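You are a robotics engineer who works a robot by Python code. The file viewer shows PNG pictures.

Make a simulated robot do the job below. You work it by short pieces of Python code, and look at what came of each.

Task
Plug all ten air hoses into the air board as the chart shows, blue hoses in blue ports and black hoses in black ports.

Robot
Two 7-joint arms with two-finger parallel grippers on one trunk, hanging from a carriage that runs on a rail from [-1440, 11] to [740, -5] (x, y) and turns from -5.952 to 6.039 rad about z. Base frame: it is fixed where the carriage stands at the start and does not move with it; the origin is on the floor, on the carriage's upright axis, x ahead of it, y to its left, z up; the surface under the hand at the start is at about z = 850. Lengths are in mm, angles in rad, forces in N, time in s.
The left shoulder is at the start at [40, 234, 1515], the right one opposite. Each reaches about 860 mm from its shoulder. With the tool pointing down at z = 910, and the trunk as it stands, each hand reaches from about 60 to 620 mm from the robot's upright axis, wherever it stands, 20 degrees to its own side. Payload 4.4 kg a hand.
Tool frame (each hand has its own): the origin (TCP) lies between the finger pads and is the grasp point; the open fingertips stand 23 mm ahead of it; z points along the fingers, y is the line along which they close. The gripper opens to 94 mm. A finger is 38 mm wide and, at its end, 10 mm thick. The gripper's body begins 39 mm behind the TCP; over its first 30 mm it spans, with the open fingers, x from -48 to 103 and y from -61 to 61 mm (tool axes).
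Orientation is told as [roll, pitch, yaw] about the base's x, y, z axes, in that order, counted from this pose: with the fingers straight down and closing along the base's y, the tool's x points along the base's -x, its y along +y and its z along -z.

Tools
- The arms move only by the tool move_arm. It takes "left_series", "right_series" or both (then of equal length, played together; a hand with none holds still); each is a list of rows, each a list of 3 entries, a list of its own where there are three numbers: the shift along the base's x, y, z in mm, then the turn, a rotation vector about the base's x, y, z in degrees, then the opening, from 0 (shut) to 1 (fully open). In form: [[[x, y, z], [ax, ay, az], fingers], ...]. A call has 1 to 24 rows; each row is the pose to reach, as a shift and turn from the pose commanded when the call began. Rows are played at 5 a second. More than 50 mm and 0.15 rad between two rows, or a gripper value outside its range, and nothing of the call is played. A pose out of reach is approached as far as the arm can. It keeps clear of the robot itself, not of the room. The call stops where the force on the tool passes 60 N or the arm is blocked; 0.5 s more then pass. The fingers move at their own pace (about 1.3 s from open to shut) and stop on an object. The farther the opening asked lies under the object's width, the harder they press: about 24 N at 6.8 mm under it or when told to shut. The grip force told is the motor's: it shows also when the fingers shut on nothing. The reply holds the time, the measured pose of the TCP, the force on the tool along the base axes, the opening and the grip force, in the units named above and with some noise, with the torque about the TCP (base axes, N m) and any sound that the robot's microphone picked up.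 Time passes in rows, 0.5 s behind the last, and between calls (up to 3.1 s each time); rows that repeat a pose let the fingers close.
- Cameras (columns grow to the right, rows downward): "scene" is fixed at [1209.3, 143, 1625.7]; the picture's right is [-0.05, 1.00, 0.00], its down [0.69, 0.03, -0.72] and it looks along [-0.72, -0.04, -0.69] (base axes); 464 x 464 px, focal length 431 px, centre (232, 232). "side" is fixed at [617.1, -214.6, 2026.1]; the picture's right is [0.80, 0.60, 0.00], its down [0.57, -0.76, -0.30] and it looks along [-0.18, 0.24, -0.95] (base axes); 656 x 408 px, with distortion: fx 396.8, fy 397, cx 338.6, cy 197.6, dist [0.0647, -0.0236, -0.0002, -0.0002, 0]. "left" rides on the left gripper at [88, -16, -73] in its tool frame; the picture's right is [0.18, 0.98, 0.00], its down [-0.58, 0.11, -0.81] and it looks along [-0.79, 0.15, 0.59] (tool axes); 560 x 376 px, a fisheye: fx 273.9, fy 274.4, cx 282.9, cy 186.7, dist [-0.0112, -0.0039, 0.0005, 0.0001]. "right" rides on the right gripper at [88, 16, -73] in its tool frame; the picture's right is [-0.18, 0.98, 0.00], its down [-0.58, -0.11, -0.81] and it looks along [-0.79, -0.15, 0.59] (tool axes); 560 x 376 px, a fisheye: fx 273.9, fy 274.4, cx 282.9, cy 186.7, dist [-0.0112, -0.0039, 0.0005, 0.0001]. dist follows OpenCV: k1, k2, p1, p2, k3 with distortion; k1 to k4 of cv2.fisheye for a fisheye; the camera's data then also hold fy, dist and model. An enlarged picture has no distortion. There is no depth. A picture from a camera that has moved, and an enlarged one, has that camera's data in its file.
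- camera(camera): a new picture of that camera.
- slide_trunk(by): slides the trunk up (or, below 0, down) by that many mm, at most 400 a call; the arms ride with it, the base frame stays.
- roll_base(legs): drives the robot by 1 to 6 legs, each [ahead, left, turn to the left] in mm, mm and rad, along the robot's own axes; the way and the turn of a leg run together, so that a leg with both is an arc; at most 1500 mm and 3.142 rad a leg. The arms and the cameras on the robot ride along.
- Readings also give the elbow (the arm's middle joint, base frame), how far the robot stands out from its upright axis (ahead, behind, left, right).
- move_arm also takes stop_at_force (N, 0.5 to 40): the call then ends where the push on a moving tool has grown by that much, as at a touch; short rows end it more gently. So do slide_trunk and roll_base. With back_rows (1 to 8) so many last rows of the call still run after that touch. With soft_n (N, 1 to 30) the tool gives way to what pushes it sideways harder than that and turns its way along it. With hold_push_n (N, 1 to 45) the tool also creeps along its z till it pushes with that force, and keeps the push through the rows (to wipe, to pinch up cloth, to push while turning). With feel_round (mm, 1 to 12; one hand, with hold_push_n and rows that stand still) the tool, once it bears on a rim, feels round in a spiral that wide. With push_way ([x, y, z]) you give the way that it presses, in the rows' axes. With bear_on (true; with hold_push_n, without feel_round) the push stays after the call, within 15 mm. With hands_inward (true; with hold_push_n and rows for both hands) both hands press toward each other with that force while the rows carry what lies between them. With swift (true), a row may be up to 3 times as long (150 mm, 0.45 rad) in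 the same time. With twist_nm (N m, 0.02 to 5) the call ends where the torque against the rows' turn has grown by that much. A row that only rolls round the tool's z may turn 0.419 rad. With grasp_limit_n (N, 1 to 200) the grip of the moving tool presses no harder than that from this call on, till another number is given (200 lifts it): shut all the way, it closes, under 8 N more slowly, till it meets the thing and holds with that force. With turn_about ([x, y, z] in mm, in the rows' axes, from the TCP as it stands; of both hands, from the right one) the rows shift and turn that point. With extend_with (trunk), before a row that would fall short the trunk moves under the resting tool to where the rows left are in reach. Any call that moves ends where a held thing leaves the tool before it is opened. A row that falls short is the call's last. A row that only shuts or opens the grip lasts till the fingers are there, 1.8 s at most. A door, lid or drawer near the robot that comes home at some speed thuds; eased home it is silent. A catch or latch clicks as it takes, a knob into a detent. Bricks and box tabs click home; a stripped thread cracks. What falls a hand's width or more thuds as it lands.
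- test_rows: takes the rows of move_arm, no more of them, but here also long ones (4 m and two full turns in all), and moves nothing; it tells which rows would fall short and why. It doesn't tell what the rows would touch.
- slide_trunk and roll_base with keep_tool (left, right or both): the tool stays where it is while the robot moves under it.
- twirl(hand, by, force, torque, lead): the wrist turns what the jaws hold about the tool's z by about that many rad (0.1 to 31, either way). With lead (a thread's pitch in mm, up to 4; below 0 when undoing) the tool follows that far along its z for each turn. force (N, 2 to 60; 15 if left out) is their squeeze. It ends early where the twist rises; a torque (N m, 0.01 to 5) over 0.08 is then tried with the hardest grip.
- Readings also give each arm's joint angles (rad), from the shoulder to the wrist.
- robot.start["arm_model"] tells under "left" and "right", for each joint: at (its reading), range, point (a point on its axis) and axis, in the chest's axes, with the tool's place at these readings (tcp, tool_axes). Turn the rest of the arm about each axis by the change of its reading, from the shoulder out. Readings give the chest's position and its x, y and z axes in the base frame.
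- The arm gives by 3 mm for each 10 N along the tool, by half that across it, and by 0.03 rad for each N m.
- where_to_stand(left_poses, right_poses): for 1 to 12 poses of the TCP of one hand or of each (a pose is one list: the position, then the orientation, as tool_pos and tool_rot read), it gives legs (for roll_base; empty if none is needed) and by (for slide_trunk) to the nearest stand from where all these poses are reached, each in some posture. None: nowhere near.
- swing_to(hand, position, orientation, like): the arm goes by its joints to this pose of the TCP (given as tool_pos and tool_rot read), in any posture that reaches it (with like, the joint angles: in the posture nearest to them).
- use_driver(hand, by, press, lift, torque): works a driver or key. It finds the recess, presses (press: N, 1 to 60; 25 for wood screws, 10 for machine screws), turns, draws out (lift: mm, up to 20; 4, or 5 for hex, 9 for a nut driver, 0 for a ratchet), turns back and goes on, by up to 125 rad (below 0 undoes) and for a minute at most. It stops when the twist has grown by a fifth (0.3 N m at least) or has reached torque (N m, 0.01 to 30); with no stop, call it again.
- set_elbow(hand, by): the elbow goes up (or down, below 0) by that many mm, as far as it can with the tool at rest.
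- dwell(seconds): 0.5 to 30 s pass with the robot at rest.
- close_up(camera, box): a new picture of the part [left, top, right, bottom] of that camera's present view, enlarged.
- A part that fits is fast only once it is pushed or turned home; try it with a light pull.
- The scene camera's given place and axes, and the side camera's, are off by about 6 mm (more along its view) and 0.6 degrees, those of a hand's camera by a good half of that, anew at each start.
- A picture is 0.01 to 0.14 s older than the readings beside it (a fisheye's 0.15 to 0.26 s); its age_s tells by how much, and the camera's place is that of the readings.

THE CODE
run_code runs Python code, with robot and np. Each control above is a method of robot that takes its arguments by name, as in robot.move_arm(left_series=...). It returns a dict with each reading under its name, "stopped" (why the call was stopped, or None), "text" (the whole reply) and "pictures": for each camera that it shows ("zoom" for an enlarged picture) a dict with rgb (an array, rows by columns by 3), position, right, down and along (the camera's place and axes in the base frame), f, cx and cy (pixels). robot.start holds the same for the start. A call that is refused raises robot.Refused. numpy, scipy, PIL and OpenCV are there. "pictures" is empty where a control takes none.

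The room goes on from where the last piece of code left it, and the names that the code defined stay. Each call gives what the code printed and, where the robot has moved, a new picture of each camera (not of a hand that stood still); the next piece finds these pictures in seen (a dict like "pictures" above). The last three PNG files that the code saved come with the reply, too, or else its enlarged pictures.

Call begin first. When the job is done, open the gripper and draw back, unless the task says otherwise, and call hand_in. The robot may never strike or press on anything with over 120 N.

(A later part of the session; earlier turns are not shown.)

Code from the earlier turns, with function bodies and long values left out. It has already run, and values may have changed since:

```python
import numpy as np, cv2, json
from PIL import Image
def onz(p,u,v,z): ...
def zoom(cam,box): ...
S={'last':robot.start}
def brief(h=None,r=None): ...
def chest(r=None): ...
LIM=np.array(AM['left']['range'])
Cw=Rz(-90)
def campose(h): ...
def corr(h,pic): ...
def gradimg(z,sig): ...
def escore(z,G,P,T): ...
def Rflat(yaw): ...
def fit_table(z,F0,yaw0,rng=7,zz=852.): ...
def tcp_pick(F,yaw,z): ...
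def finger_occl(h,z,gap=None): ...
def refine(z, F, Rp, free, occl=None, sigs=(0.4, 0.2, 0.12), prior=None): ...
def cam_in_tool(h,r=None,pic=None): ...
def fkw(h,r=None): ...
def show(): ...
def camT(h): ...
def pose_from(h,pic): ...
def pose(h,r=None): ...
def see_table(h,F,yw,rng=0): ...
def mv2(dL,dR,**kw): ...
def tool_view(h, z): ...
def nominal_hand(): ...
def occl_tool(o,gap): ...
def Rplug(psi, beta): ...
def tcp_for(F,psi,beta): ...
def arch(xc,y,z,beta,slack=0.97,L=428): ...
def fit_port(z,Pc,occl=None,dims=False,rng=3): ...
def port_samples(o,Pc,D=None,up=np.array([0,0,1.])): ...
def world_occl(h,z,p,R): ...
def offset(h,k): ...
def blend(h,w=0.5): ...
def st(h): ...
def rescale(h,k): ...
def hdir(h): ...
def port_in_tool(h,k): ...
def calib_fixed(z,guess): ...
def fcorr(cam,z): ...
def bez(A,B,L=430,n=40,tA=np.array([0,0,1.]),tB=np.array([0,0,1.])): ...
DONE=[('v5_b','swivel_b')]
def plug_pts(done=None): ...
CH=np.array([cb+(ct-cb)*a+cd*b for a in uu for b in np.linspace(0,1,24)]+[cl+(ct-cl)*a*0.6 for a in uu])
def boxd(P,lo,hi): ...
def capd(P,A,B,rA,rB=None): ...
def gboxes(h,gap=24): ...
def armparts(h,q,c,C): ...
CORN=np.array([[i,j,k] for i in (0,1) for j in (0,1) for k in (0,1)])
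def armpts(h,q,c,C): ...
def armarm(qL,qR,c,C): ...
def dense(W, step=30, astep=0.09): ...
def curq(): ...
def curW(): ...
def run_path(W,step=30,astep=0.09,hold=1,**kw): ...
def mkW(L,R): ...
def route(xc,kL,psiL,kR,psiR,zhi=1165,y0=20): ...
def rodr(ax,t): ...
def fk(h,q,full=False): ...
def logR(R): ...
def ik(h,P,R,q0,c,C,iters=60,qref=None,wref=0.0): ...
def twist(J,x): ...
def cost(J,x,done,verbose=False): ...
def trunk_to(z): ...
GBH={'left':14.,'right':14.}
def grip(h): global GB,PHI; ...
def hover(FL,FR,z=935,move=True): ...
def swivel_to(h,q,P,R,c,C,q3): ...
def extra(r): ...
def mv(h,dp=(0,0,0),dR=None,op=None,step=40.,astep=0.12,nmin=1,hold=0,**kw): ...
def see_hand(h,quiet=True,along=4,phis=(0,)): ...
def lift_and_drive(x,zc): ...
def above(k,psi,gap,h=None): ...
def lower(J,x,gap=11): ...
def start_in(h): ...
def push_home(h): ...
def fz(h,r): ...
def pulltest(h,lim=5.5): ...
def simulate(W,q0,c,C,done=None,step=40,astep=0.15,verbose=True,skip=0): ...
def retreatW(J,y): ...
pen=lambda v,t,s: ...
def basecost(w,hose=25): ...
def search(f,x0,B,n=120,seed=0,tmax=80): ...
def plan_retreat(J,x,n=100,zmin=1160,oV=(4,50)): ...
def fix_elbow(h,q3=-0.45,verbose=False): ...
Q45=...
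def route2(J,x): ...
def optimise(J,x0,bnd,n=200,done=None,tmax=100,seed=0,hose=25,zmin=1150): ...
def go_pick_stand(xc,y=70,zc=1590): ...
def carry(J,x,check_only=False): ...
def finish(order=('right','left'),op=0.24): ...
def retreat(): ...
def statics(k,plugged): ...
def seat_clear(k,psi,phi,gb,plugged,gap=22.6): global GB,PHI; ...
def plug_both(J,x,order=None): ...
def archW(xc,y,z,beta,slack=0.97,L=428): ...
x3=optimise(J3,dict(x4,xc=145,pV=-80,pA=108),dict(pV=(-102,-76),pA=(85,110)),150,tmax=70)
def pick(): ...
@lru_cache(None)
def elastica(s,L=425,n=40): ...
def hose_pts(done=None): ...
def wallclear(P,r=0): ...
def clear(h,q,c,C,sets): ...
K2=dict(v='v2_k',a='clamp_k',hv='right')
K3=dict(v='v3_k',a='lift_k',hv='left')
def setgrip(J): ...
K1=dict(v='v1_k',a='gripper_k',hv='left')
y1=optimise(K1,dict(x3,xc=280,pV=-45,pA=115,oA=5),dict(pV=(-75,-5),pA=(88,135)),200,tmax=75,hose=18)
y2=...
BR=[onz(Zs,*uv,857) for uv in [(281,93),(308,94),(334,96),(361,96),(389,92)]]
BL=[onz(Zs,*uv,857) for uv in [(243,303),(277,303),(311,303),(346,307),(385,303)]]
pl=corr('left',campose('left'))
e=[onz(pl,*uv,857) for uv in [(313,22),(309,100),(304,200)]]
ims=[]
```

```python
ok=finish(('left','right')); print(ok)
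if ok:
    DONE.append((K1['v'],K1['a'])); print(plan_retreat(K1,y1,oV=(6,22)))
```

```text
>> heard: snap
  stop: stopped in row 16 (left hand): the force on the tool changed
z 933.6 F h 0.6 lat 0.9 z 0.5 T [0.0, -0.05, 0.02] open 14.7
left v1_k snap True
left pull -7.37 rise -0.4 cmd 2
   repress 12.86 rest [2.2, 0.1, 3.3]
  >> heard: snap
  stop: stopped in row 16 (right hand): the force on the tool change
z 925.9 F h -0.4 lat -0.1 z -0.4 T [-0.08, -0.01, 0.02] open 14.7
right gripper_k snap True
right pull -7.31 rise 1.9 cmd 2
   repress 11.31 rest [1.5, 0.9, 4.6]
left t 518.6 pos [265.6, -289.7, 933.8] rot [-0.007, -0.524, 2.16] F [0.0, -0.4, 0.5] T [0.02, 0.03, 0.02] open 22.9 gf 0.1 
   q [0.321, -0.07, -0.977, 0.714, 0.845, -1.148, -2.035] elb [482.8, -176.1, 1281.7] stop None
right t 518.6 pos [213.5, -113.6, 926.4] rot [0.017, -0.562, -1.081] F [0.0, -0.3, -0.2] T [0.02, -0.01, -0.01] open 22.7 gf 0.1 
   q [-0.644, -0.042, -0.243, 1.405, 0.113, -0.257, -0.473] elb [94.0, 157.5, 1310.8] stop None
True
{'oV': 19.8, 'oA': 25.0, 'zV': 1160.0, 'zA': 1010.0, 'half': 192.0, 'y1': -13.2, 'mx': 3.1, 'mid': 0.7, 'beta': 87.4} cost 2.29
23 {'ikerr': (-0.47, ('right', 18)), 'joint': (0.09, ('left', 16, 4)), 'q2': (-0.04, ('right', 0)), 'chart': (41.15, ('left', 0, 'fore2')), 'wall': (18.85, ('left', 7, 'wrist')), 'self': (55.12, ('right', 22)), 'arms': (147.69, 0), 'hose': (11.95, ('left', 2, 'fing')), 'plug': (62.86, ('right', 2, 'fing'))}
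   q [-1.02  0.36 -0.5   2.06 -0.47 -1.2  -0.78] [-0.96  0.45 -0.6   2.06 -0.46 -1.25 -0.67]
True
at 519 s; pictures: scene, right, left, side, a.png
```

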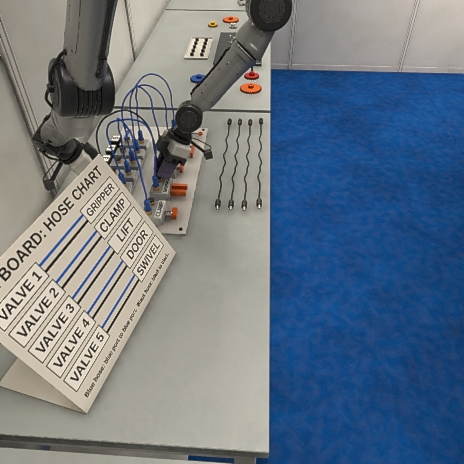

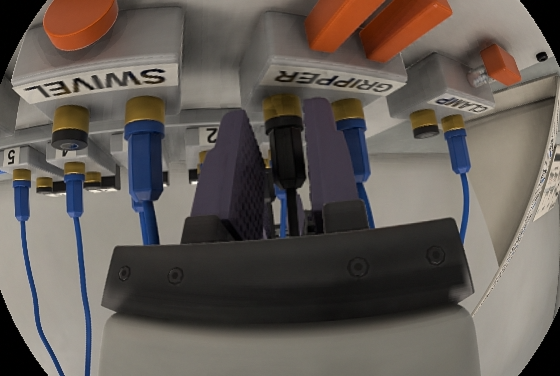

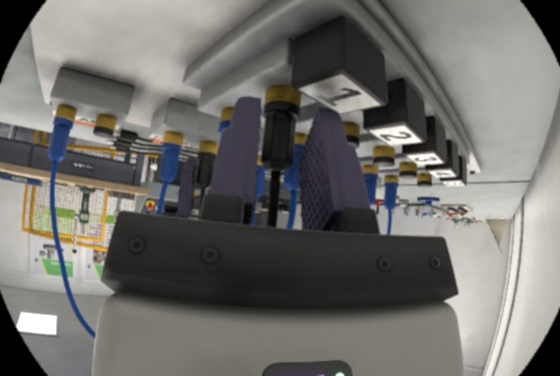

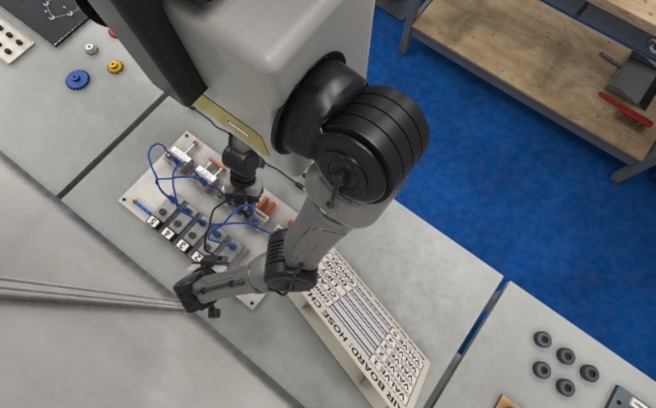

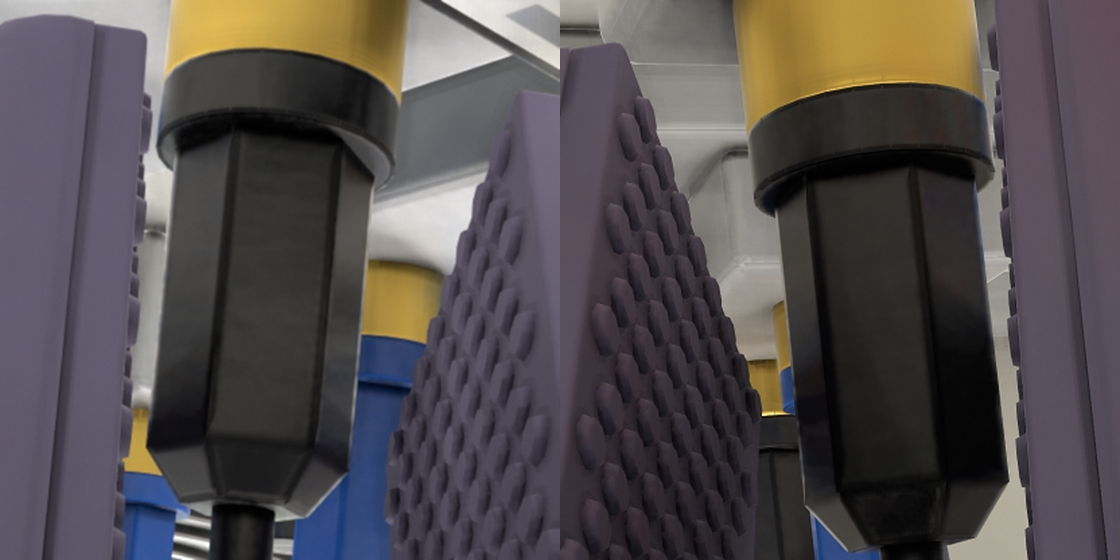

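```python
def simulate(W,q0,c,C,done=None,step=40,astep=0.15,verbose=True,skip=0):
    sets={'hose':hose_pts(done),'plug':plug_pts(done),'chart':CH}; q=dict(q0); worst={}; hl=[]
    path=dense(W,step,astep)
    def note(k,v,info):
        if k not in worst or v<worst[k][0]: worst[k]=(round(float(v),2),info)
    for i,s in enumerate(path):
        row=[]
        for h in s:
            q[h],e=ik(h,*s[h],q[h],c,C,iters=12); note('ikerr',-e,(h,i)); m=np.minimum(q[h]-LIM[:,0],LIM[:,1]-q[h]); note('joint',m.min(),(h,i,int(m.argmin())+1)); note('q2',q[h][1],(h,i))
            cl=clear(h,q[h],c,C,sets); row.append(cl['hose'][0])
            for k,(d,part) in cl.items():
                if i>=skip or k not in('hose','plug'): note(k,d,(h,i,part))
            p,R,caps=armparts(h,q[h],c,C); b=gboxes(h)['cam']; note('self',capd(p+(np.array(b[0])+CORN*(np.array(b[1])-np.array(b[0])))@R.T,*caps['fore']).min(),(h,i))
        note('arms',armarm(q['left'],q['right'],c,C),i); hl.append(row)
    S['hl']=np.array(hl)
    if verbose: print(len(path),worst); print('   q',q['left'],q['right']); print('   hose',np.minimum(S['hl'],99).T.astype(int).tolist())
    return worst,q
def plan_retreat(J,x,n=110,zmin=1160,oV=(4,50)):
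    S['cw']=curW(); q0=curq(); c,C=chest()
    def f(y):
        w,q=simulate(retreatW(J,y),q0,c,C,step=45,astep=0.2,verbose=False,skip=2); return basecost(w,12)+np.sum(np.maximum(0,35-S['hl'][7:])**2)/300
    y=search(f,dict(oV=min(20,oV[1]),oA=45,zV=zmin+5,zA=1080,half=170,y1=-10,mx=0,mid=0.6,beta=87),dict(oV=oV,oA=(30,90),zV=(zmin,1200),zA=(1030,1190),half=(110,230),y1=(-70,30),mx=(-120,120),mid=(0.1,0.9),beta=(60,90)),n)
    S['RW']=retreatW(J,y); w=simulate(S['RW'],q0,c,C,skip=2)[0]
    return w['ikerr'][0]>-1.5 and w['chart'][0]>20 and w['wall'][0]>8 and w['self'][0]>-5 and w['arms'][0]>15 and w['plug'][0]>0 and w['q2'][0]>-0.19
if plan_retreat(K1,y1,oV=(6,20)): retreat()
```

```text
{'oV': 16.8, 'oA': 31.4, 'zV': 1160.0, 'zA': 1070.5, 'half': 110.0, 'y1': -4.8, 'mx': 3.1, 'mid': 0.7, 'beta': 86.7} cost 0.71
24 {'ikerr': (-0.37, ('right', 8)), 'joint': (0.08, ('left', 17, 4)), 'q2': (-0.04, ('right', 7)), 'chart': (41.15, ('left', 0, 'fore2')), 'wall': (22.41, ('left', 4, 'wrist')), 'self': (53.39, ('left', 11)), 'arms': (147.69, 0), 'hose': (9.37, ('left', 2, 'fing')), 'plug': (64.78, ('right', 2, 'fing'))}
   q [-0.94  0.47 -0.63  2.06 -0.45 -1.26 -0.64] [-1.01  0.38 -0.52  2.06 -0.47 -1.21 -0.75]
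   hose [[8, 7, 9, 10, 19, 37, 60, 88, 81, 76, 72, 76, 77, 83, 95, 99, 99, 99, 99, 99, 99, 99, 99, 99], [4, 9, 19, 20, 22, 26, 32, 39, 47, 55, 61, 68, 75, 79, 84, 90, 94, 94, 94, 99, 99, 99, 99, 99]]
left t 528.3 pos [509.9, 50.4, 1072.3] rot [-0.007, 0.223, 3.137] F [-0.5, 0.3, 0.2] T [0.02, 0.02, 0.01] open 22.9 gf 0.0 
   q [-0.934, 0.48, -0.639, 2.066, -0.438, -1.272, -0.639] elb [691.4, 215.0, 1408.8] stop None
right t 528.3 pos [88.1, 52.6, 1072.0] rot [-0.001, 0.237, 0.001] F [-0.1, -1.0, 0.0] T [-0.01, 0.0, 0.03] open 22.7 gf 0.1 
   q [-1.011, 0.389, -0.518, 2.063, -0.475, -1.208, -0.747] elb [-61.2, 241.2, 1419.0] stop None
at 528 s; pictures: scene, right, left, side, a.png, b.png
```

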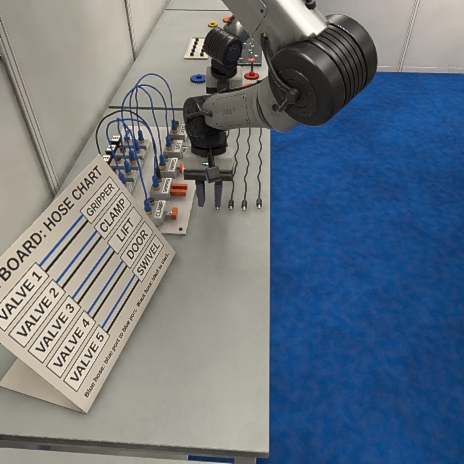

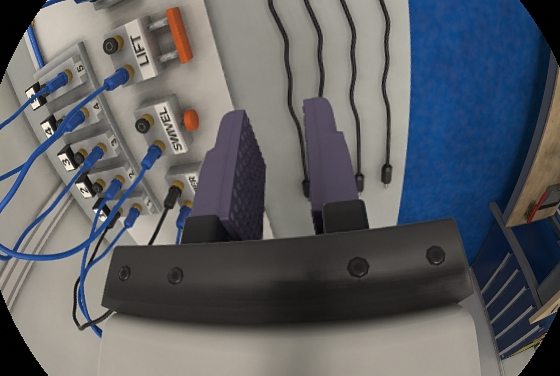

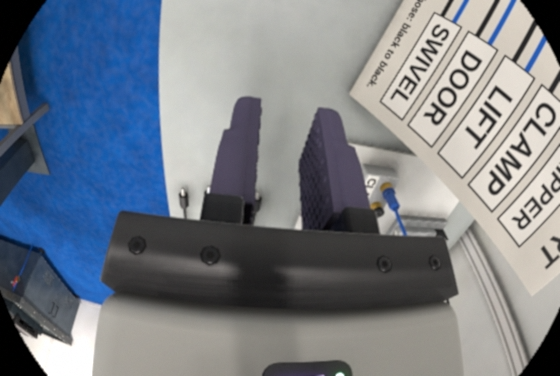

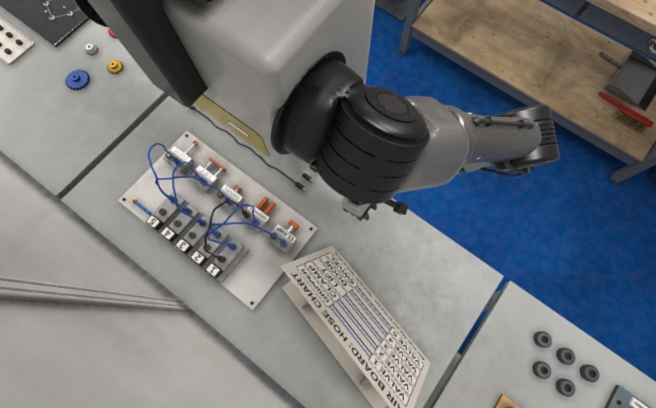

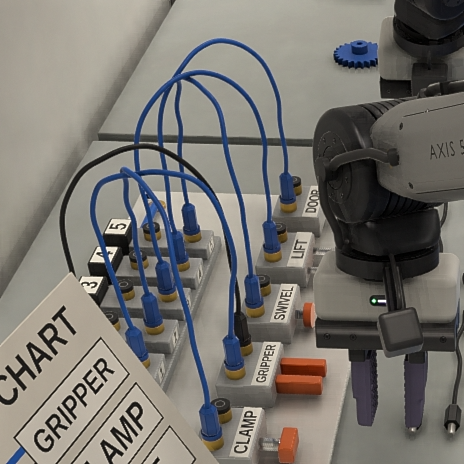

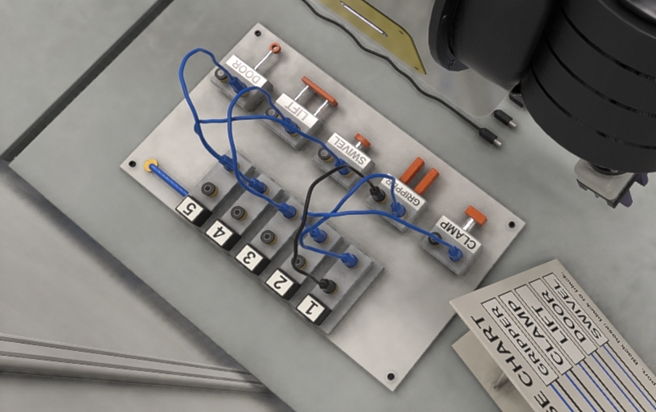

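```python
def optimise(J,x0,bnd,n=200,done=None,tmax=100,seed=0,hose=12,zmin=1150):
    done=list(DONE if done is None else done)
    B=dict(xc=(-150,420),zc=(1520,1630),half=(95,150),y1=(-60,20),zV=(zmin,1195),zA=(1020,1190),mid=(0.1,0.9),midA=(0.1,0.9),mx=(-100,100),my=(-25,80),oA=(0,80)); B.update(bnd)
    def f(x,verbose=False):
        W=route2(J,x); w,q=simulate(W,Q45,np.array([x['xc'],0,x['zc']]),Cw,done,step=45,astep=0.2,verbose=verbose)
        sep=max(np.linalg.norm(a['left'][0]-a['right'][0]) for a in W[2:])
        return basecost(w,hose)+np.sum(np.maximum(0,22-S['hl'])**2)/400+(twist(J,x)/90)**2+pen(-sep,-345,15)+pen(q['left'][3],0.65,0.15)+pen(q['right'][3],0.65,0.15)+((x['zV']-x['zA'])/150)**2+(x['mx']/100)**2+(x['oA']/100)**2
    x=search(f,x0,B,n,seed,tmax); print('twist',round(twist(J,x))); f(x,True); return x
setgrip(K2); GBH['right']=20.
y2=optimise(K2,dict(y2,pV=225,xc=120),dict(pV=(190,260),pA=(86,115)),220,tmax=85)
go_pick_stand(48)
hover(BL[1]+[17,3,0],BR[1]+[0,3,0],z=940); brief()
```

```text
{'xc': 107.7, 'zc': 1625.9, 'half': 148.0, 'y1': -52.8, 'zV': 1150.0, 'zA': 1103.3, 'pV': 227.6, 'pA': 86.0, 'mid': 0.8, 'midA': 0.6, 'mx': -2.7, 'my': -25.0, 'oA': 14.5} cost 6.04
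twist 40
22 {'ikerr': (-0.23, ('right', 21)), 'joint': (0.07, ('left', 13, 1)), 'q2': (-0.15, ('left', 14)), 'hose': (6.06, ('left', 17, 'fing')), 'plug': (11.6, ('left', 21, 'fing')), 'chart': (72.36, ('left', 19, 'body')), 'wall': (42.92, ('right', 14, 'wrist')), 'self': (53.26, ('right', 12)), 'arms': (160.99, 21)}
   q [-0.69 -0.05  0.04  1.45  0.28 -0.21 -0.39] [ 0.3  -0.15 -0.9   0.65  0.79 -1.07 -1.93]
   hose [[99, 99, 99, 93, 74, 56, 51, 44, 42, 44, 42, 43, 43, 45, 48, 29, 14, 6, 6, 8, 10, 11], [99, 99, 99, 99, 99, 99, 81, 63, 53, 53, 52, 50, 52, 67, 91, 64, 45, 37, 24, 15, 13, 16]]
left elbow by 17.3 -> [-1.021, 0.351, -0.496, 2.065, -0.475, -1.199, -0.792]
6 {'ikerr': (-0.02, ('right', 0)), 'joint': (0.15, ('left', 0, 1)), 'q2': (0.07, ('left', 5)), 'hose': (139.24, ('right', 0, 'body')), 'plug': (178.72, ('right', 5, 'body')), 'chart': (135.51, ('left', 5, 'body')), 'wall': (344.63, ('right', 5, 'upper')), 'self': (20.54, ('right', 5)), 'arms': (90.24, 5)}
   q [-0.85  0.07 -0.49  1.53 -1.15 -1.59 -0.56] [-0.82  0.08 -0.52  1.51 -1.14 -1.64 -0.54]
   hose [[99, 99, 99, 99, 99, 99], [99, 99, 99, 99, 99, 99]]
chest [52.9, -1.3, 1590.0] [54.0, -1.1, -1.565] None
left plug [292.38  41.72 856.  ] -0.0 0.67
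right plug [-190.27   46.76  856.  ] 179.9 0.61
left t 535.6 pos [255.9, 45.2, 939.7] rot [0.008, 1.013, -3.139] F [-0.1, 0.8, -0.5] T [0.0, -0.03, -0.03] open 37.6 gf 0.0 
   q [-0.698, -0.014, -0.496, 1.307, -1.157, -1.567, -0.508] elb [264.7, 182.0, 1285.0] stop None
right t 535.6 pos [-151.7, 44.5, 942.2] rot [0.001, 1.041, 0.003] F [0.4, -0.1, 0.3] T [0.02, -0.02, -0.02] open 37.8 gf 0.1 
   q [-0.681, -0.005, -0.525, 1.29, -1.141, -1.616, -0.494] elb [-165.2, 175.0, 1280.5] stop None
at 536 s; pictures: scene, right, left, side, a.png
```

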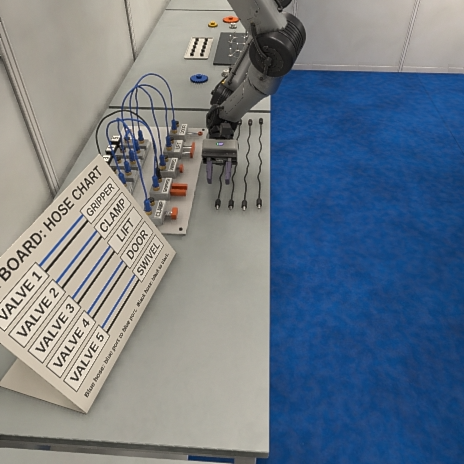

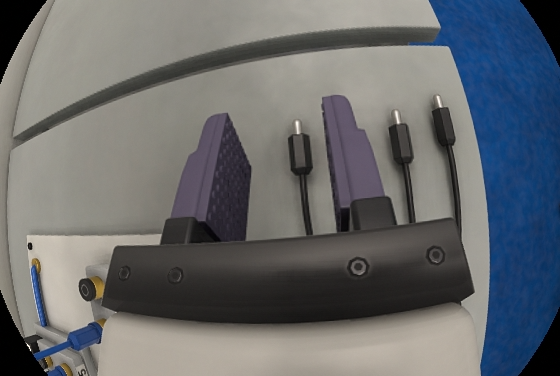

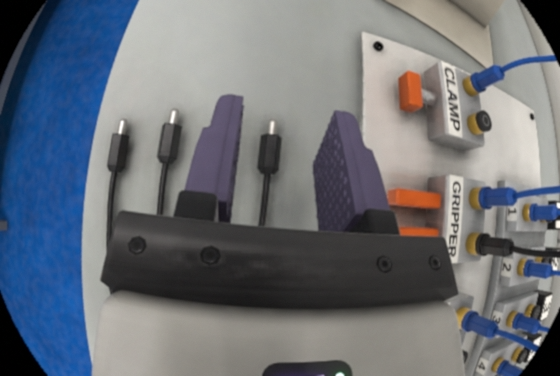

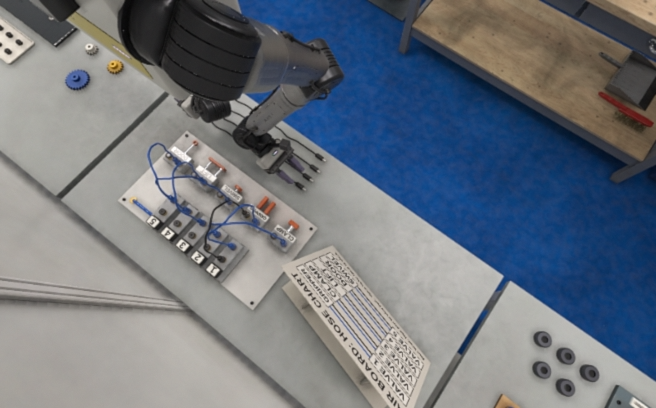

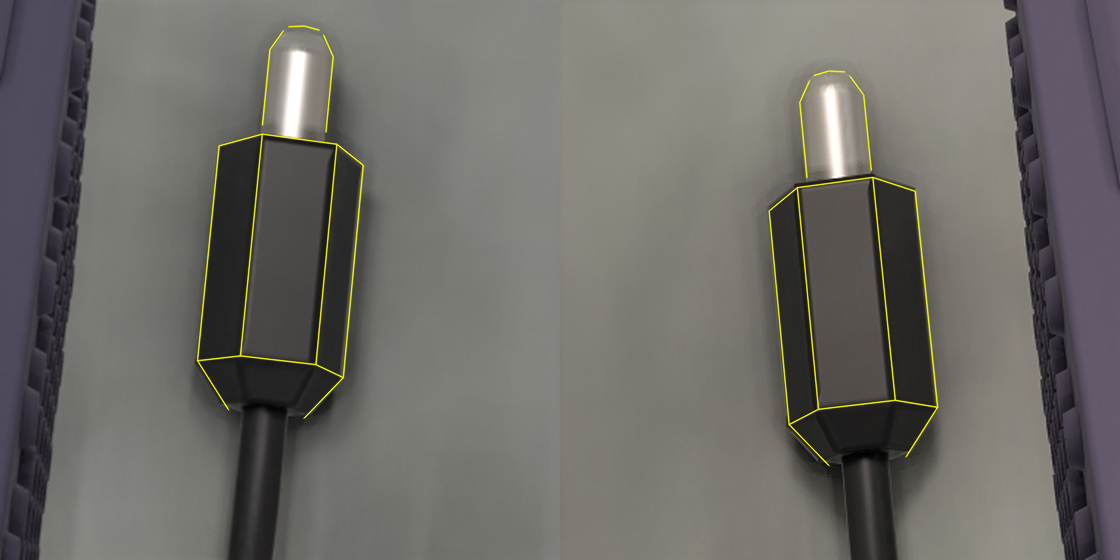

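```python
pick()
r=S['last']; assert 13<r['left_opening']<16.5 and 13<r['right_opening']<16.5
lift_and_drive(y2['xc'],y2['zc'])
if carry(K2,y2):
    Image.fromarray(zoom('scene',[80,60,230,220])['rgb']).save('b.png')
```

```text
left plug [290.35  41.92 856.  ] 0.4 0.72
right plug [-190.     45.54  856.  ] 179.2 0.65
left plug [289.14  40.32 856.  ] 0.2 0.73
right plug [-190.13   44.12  856.  ] 179.1 0.65
  stop: stopped in row 7 (left hand): the force on the tool changed 
left plug [289.94  41.45 856.  ] -1.1 0.69
   err [-1.23  3.52]
  stop: stopped in row 8 (left hand): the force on the tool changed 
left plug [290.38  40.91 856.  ] 0.2 0.7
   err [ 0.16 -1.49]
z 878.0 F h -0.2 lat -0.0 z 0.4 T [-0.01, 0.0, 0.01] open 24.8
  stop: stopped in row 7 (right hand): the force on the tool changed
right plug [-190.06   44.57  856.  ] 179.4 0.66
   err [0.25 0.85]
z 877.8 F h 0.5 lat -0.5 z 0.1 T [0.06, 0.0, -0.01] open 24.4
14.4 14.5
left along 24.4 u -23.8 lat 1.27 phi 32.6 roll -0.5 score 0.65
right along 30.7 u -21.4 lat -0.94 phi 32.3 roll 0.6 score 0.67
14.4 14.5
{'left': array([-1.03,  0.32, -0.46,  2.08, -0.47, -1.19, -0.84]), 'right': array([-1.02,  0.32, -0.5 ,  2.08, -0.52, -1.24, -0.8 ])} 14.4 14.5
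chest [107.7, 0.4, 1588.8] [104.9, -1.1, -1.566] None
24 {'ikerr': (-0.21, ('right', 23)), 'joint': (0.07, ('left', 15, 1)), 'q2': (-0.16, ('left', 16)), 'hose': (6.06, ('left', 19, 'fing')), 'plug': (11.6, ('left', 23, 'fing')), 'chart': (72.36, ('left', 21, 'body')), 'wall': (42.84, ('right', 16, 'wrist')), 'self': (52.96, ('right', 13)), 'arms': (160.99, 23)}
   q [-0.69 -0.05  0.04  1.45  0.29 -0.21 -0.41] [ 0.3  -0.14 -0.91  0.66  0.8  -1.07 -1.93]
   hose [[99, 99, 99, 93, 74, 56, 52, 46, 42, 42, 44, 42, 42, 43, 44, 46, 48, 29, 14, 6, 6, 8, 10, 11], [99, 99, 99, 99, 99, 99, 85, 68, 57, 52, 53, 52, 50, 50, 56, 71, 91, 64, 45, 37, 24, 15, 13, 16]]
left t 564.9 pos [327.0, -111.7, 987.0] rot [-0.003, -0.554, -1.643] F [0.2, -0.4, 0.5] T [0.05, 0.01, 0.01] open 14.4 gf 24.1 
   q [-0.819, -0.084, 0.065, 1.735, 0.241, -0.377, -0.382] elb [310.1, 210.5, 1350.1] stop None
right t 564.9 pos [179.1, -286.1, 993.7] rot [0.002, -0.522, 0.832] F [-0.4, 0.0, 0.0] T [0.02, 0.01, 0.04] open 14.5 gf 24.0 
   q [0.239, -0.007, -0.942, 1.093, 0.747, -1.272, -1.705] elb [-100.1, -148.8, 1267.2] stop None
at 565 s; pictures: scene, right, left, side, a.png, b.png
```

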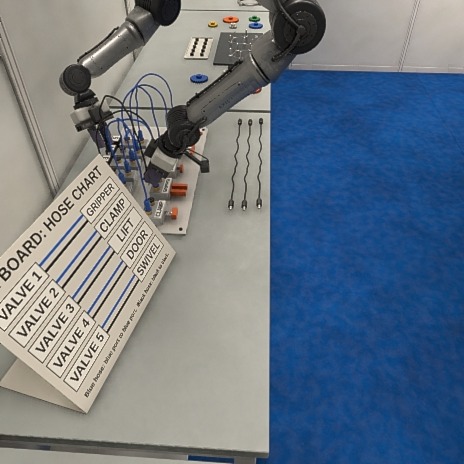

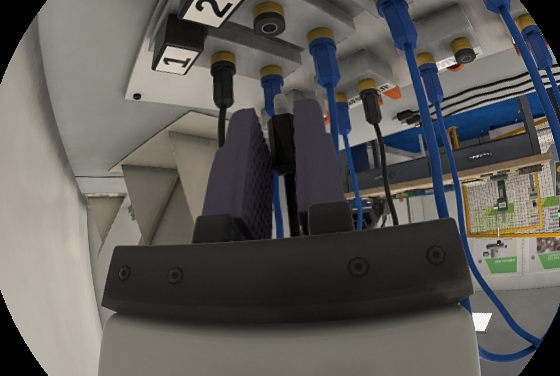

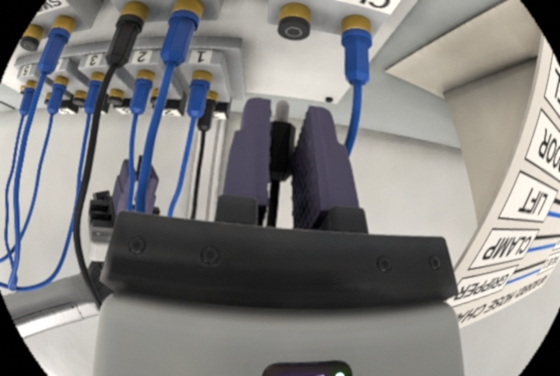

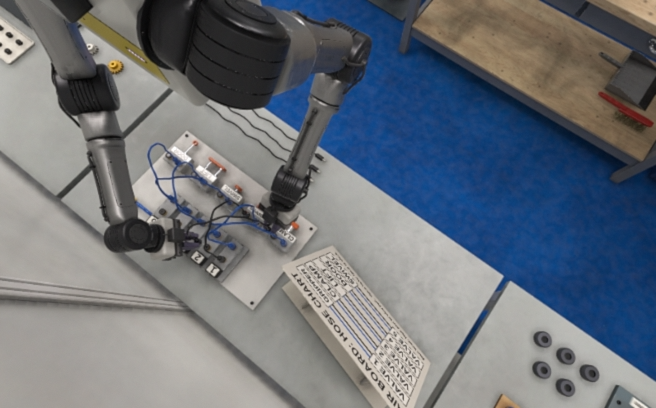

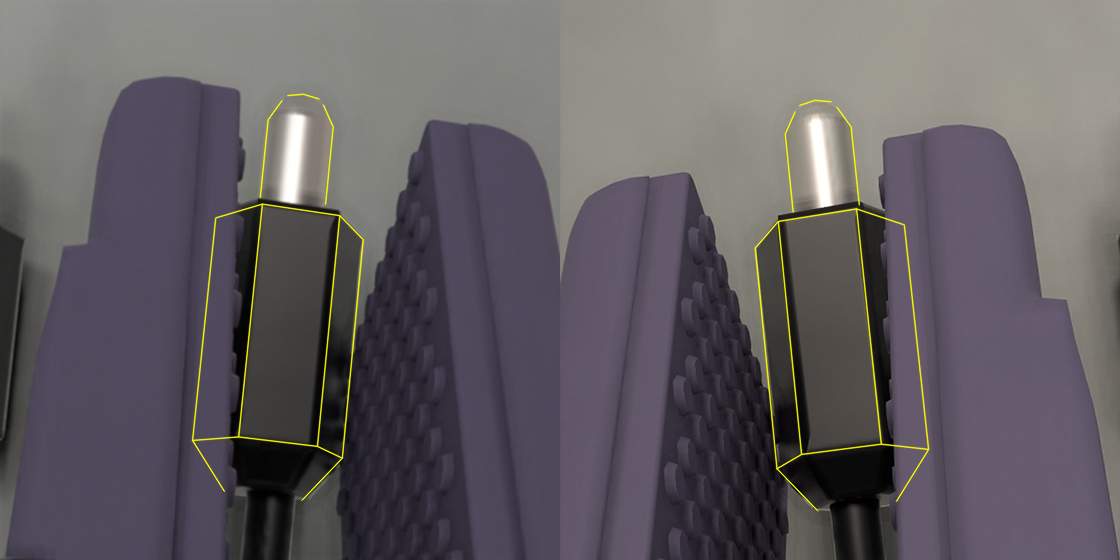

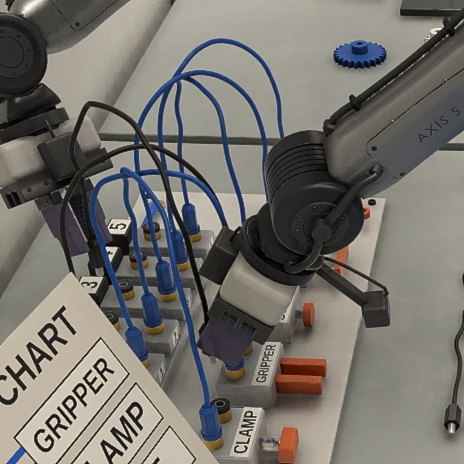

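```python
if plug_both(K2,y2): print(plan_retreat(K2,y2,oV=(6,24)))
```

```text
left along 24.0 u -22.5 lat 0.81 phi 30.6 roll -2.5 score 0.78
right along 30.5 u -20.0 lat -0.67 phi 31.3 roll 0.3 score 0.70
right v2_k port seen [ 2.04 -2.28  0.56] 0.79 tip->port h -0.60 lat 1.90 z -11.97 lean [-0.02 -0.06]
right v2_k port seen [ 0.53 -1.95 -0.81] 0.81 tip->port h 0.14 lat -0.02 z -2.94 lean [-0.03 -0.04]
  stop: stopped in row 12 (right hand): the force on the tool change
z 941.9 F h -0.2 lat 1.1 z -3.2 T [-0.1, 0.01, -0.02] open 14.5
right v2_k port seen [ 1.12 -2.07 -0.61] 0.76 tip->port h -0.84 lat 0.01 z 5.98 lean [ 0.04 -0.2 ]
left clamp_k port seen [ 3.39  0.44 -0.69] 0.81 tip->port h 1.92 lat -3.58 z -12.00 lean [-0.03  0.18]
left clamp_k port seen [ 2.03  1.21 -0.22] 0.81 tip->port h 0.36 lat -0.16 z -3.43 lean [-0.1  0.1]
  stop: stopped in row 12 (left hand): the force on the tool changed
z 936.8 F h -0.1 lat -1.0 z 0.3 T [-0.02, -0.09, 0.03] open 14.4
left clamp_k port seen [3.27 0.31 0.11] 0.83 tip->port h 0.25 lat 0.17 z 4.79 lean [-0.02 -0.03]
depths [np.float64(5.976655778272175), np.float64(4.7876284783402525)]
  >> heard: snap
  stop: stopped in row 16 (right hand): the force on the tool change
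z 933.2 F h -1.3 lat 2.0 z 0.8 T [-0.01, -0.09, -0.02] open 14.5
right v2_k snap True
right pull -7.59 rise -0.6 cmd 2
   repress 10.29 rest [1.8, 0.8, 3.3]
  >> heard: snap
  stop: stopped in row 17 (left hand): the force on the tool changed
z 928.4 F h -0.2 lat -0.1 z 0.3 T [0.0, -0.02, -0.04] open 14.4
left clamp_k snap True
left pull -7.26 rise -0.5 cmd 2
   repress 12.44 rest [-0.4, 0.7, 2.1]
left t 589.1 pos [329.5, -111.4, 927.6] rot [0.004, -0.558, -1.639] F [-0.6, -0.7, 0.2] T [0.02, 0.0, 0.01] open 22.7 gf 0.1 
   q [-0.702, -0.049, 0.04, 1.47, 0.262, -0.22, -0.374] elb [324.3, 177.2, 1320.7] stop None
right t 589.1 pos [181.0, -287.3, 933.1] rot [-0.001, -0.526, 0.833] F [-0.5, 0.2, 0.7] T [0.0, 0.02, 0.0] open 22.5 gf 0.1 
   q [0.302, -0.133, -0.92, 0.682, 0.801, -1.077, -1.915] elb [-55.6, -168.1, 1280.5] stop None
ok True
{'oV': 20, 'oA': 45.0, 'zV': 1160.0, 'zA': 1044.3, 'half': 120.7, 'y1': -0.9, 'mx': 3.1, 'mid': 0.6, 'beta': 90.0} cost 1.5
26 {'ikerr': (-0.43, ('left', 3)), 'joint': (0.06, ('right', 18, 4)), 'q2': (-0.11, ('left', 7)), 'chart': (73.43, ('left', 0, 'body')), 'wall': (28.07, ('right', 7, 'wrist')), 'self': (47.75, ('right', 11)), 'arms': (187.16, 0), 'hose': (15.96, ('right', 2, 'fing')), 'plug': (72.19, ('right', 2, 'fing'))}
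   q [-1.    0.37 -0.54  2.07 -0.51 -1.26 -0.75] [-0.97  0.41 -0.59  2.07 -0.5  -1.29 -0.69]
   hose [[8, 10, 15, 24, 40, 62, 83, 99, 82, 64, 55, 54, 55, 60, 71, 84, 95, 99, 99, 99, 99, 99, 99, 99, 99, 99], [6, 22, 37, 39, 41, 43, 46, 50, 52, 57, 64, 67, 67, 65, 66, 69, 75, 77, 78, 76, 86, 95, 99, 99, 99, 99]]
True
at 589 s; pictures: scene, right, left, side, b.png, a.png
```

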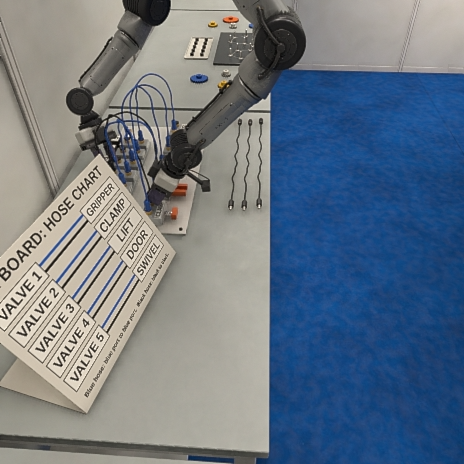

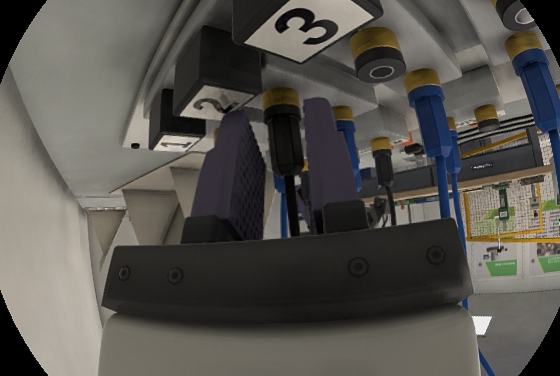

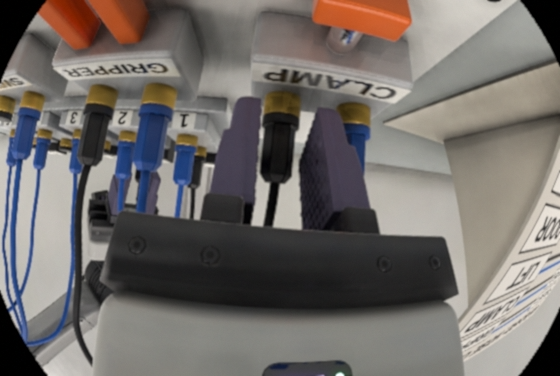

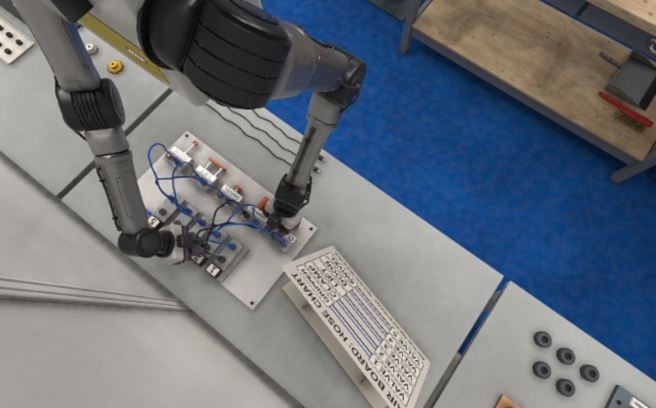

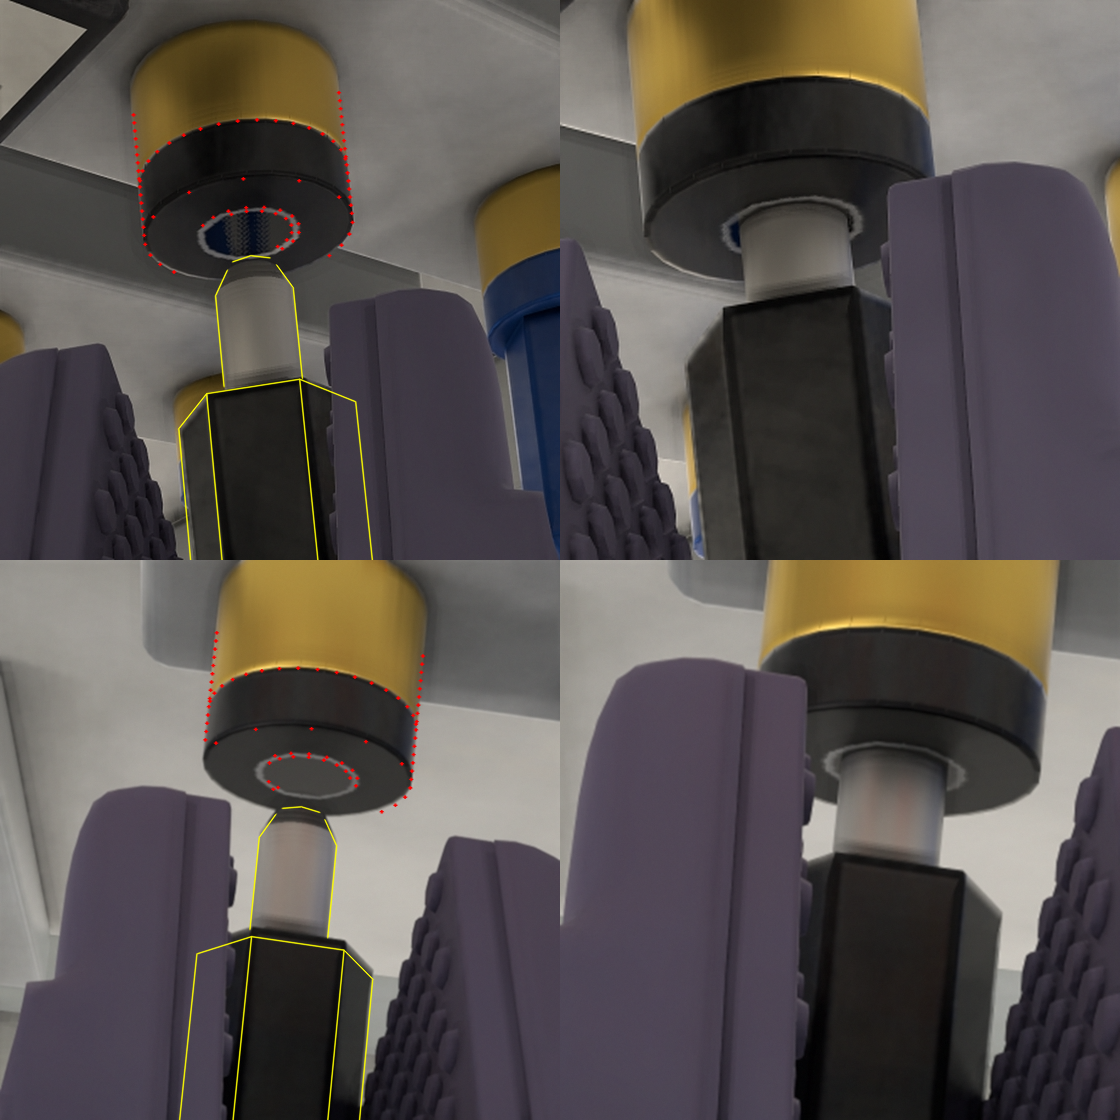

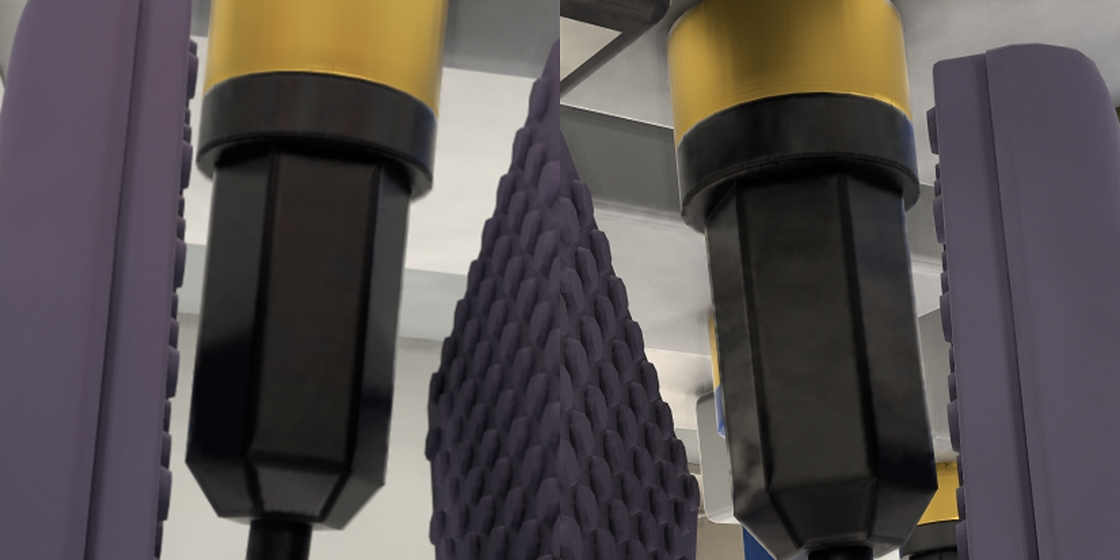

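```python
retreat()
setgrip(K3); GBH['left']=20.
y3a=optimise(K3,dict(x3,xc=165,pV=-64,pA=115,oA=5),dict(pV=(-85,-40),pA=(88,135)),150,tmax=60)
y3b=optimise(K3,dict(x3,xc=100,pV=-115,pA=115,oA=5),dict(pV=(-135,-95),pA=(88,135)),150,tmax=60)
```

```text
left t 599.5 pos [312.0, 51.0, 1074.5] rot [-0.006, 0.264, -3.141] F [-0.7, 0.0, 0.5] T [0.01, 0.04, 0.0] open 22.7 gf 0.2 
   q [-0.998, 0.37, -0.546, 2.079, -0.51, -1.274, -0.749] elb [459.2, 244.0, 1412.1] stop None
right t 599.5 pos [-96.5, 49.4, 1074.5] rot [-0.001, 0.26, -0.002] F [-0.2, -0.1, -0.6] T [0.02, 0.02, 0.01] open 22.5 gf 0.1 
   q [-0.946, 0.442, -0.63, 2.077, -0.49, -1.311, -0.651] elb [-274.6, 226.0, 1404.3] stop None
{'xc': 165, 'zc': 1627.5, 'half': 142.5, 'y1': -52.8, 'zV': 1150.0, 'zA': 1111.6, 'pV': -71.0, 'pA': 109.9, 'mid': 0.9, 'midA': 0.8, 'mx': 20.3, 'my': -25.0, 'oA': 8.9} cost 9.45
twist -43
23 {'ikerr': (-0.29, ('left', 22)), 'joint': (0.09, ('right', 15, 1)), 'q2': (-0.1, ('left', 22)), 'hose': (-1.02, ('left', 22, 'body')), 'plug': (11.02, ('right', 22, 'fing')), 'chart': (64.4, ('left', 8, 'cam')), 'wall': (16.97, ('left', 15, 'cam')), 'self': (61.88, ('left', 9)), 'arms': (157.09, 22)}
   q [ 0.37 -0.1  -1.03  0.62  0.84 -1.21 -2.26] [-0.67 -0.   -0.13  1.43  0.24 -0.23 -0.49]
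   hose [[99, 99, 99, 99, 99, 99, 88, 68, 51, 41, 39, 39, 42, 51, 75, 95, 68, 47, 33, 28, 10, 2, -1], [99, 99, 99, 99, 89, 77, 70, 64, 59, 54, 47, 41, 40, 38, 38, 37, 18, 17, 10, 7, 3, 5, 6]]
{'xc': 100, 'zc': 1630.0, 'half': 148.0, 'y1': -60.0, 'zV': 1150.0, 'zA': 1111.6, 'pV': -95.0, 'pA': 116.2, 'mid': 0.3, 'midA': 0.5, 'mx': -2.5, 'my': -25.0, 'oA': 32.4} cost 10.95
twist -61
22 {'ikerr': (-0.22, ('left', 21)), 'joint': (0.06, ('right', 14, 1)), 'q2': (-0.1, ('right', 19)), 'hose': (0.44, ('right', 19, 'body')), 'plug': (11.97, ('right', 21, 'fing')), 'chart': (99.11, ('left', 7, 'cam')), 'wall': (11.08, ('left', 14, 'cam')), 'self': (58.99, ('left', 8)), 'arms': (150.81, 21)}
   q [ 0.42 -0.03 -1.2   0.65  0.86 -1.31 -2.55] [-0.64 -0.08 -0.19  1.38  0.12 -0.24 -0.51]
   hose [[99, 99, 99, 99, 88, 79, 54, 51, 50, 49, 53, 63, 77, 83, 92, 66, 47, 36, 32, 30, 23, 20], [99, 99, 99, 99, 91, 76, 64, 53, 44, 44, 44, 45, 46, 48, 50, 28, 23, 19, 6, 0, 2, 3]]
at 599 s; pictures: scene, right, left, side, a.png, b.png
```

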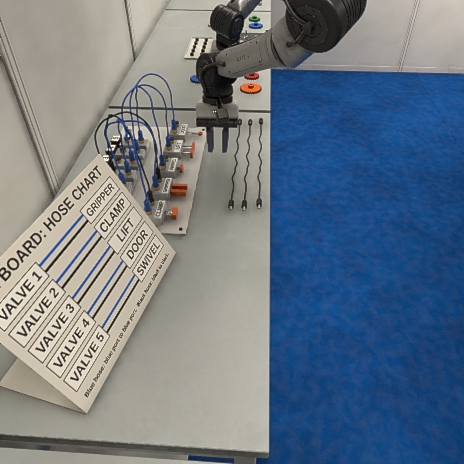

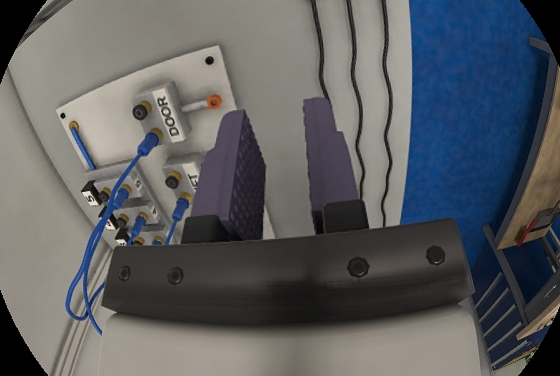

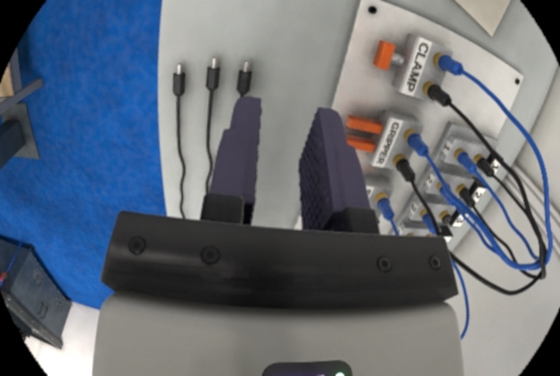

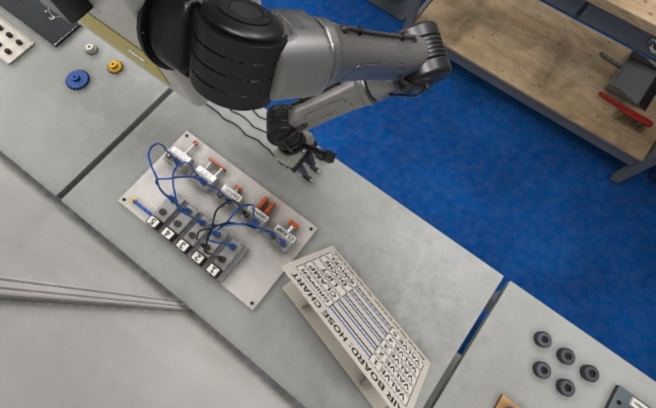

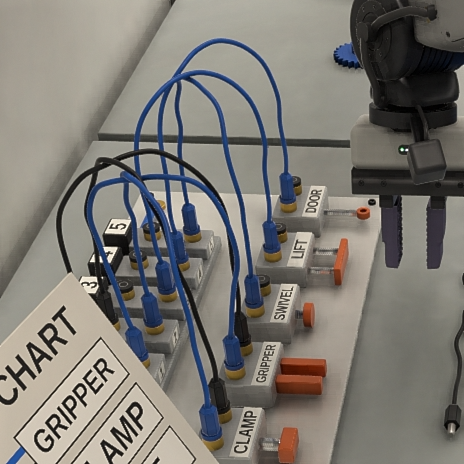

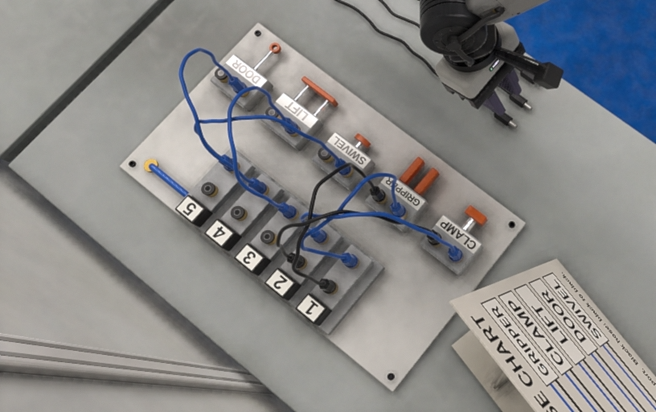

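```python
y3=y3a
go_pick_stand(48)
hover(BL[2]+[19,3,0],BR[2]+[-2,3,0],z=940); brief()
```

```text
right elbow by 18.2 -> [-1.028, 0.325, -0.496, 2.077, -0.517, -1.232, -0.798]
6 {'ikerr': (-0.01, ('right', 5)), 'joint': (0.15, ('right', 0, 1)), 'q2': (0.07, ('right', 5)), 'hose': (124.09, ('left', 0, 'body')), 'plug': (174.07, ('right', 5, 'body')), 'chart': (183.23, ('left', 5, 'fing')), 'wall': (346.38, ('right', 0, 'upper')), 'self': (19.01, ('left', 5)), 'arms': (90.2, 5)}
   q [-0.81  0.1  -0.54  1.51 -1.12 -1.66 -0.54] [-0.84  0.07 -0.48  1.54 -1.15 -1.59 -0.57]
   hose [[99, 99, 99, 99, 99, 99], [99, 99, 99, 99, 99, 99]]
chest [48.2, -1.5, 1593.4] [43.7, 1.5, -1.571] None
left plug [291.13  76.79 856.  ] 0.1 0.66
right plug [-190.43   82.14  856.  ] 178.7 0.61
left t 605.9 pos [250.6, 79.3, 940.0] rot [-0.002, 1.049, -3.142] F [0.2, 0.3, 0.1] T [-0.01, -0.03, -0.01] open 37.8 gf 0.2 
   q [-0.705, -0.002, -0.546, 1.23, -1.143, -1.609, -0.41] elb [263.2, 181.7, 1290.2] stop None
right t 605.9 pos [-158.3, 81.1, 942.2] rot [-0.006, 1.009, -0.006] F [0.4, -0.1, 0.4] T [0.01, 0.0, 0.01] open 37.6 gf 0.0 
   q [-0.742, -0.014, -0.499, 1.267, -1.169, -1.545, -0.429] elb [-169.1, 189.7, 1297.8] stop None
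at 606 s; pictures: scene, right, left, side, a.png
```

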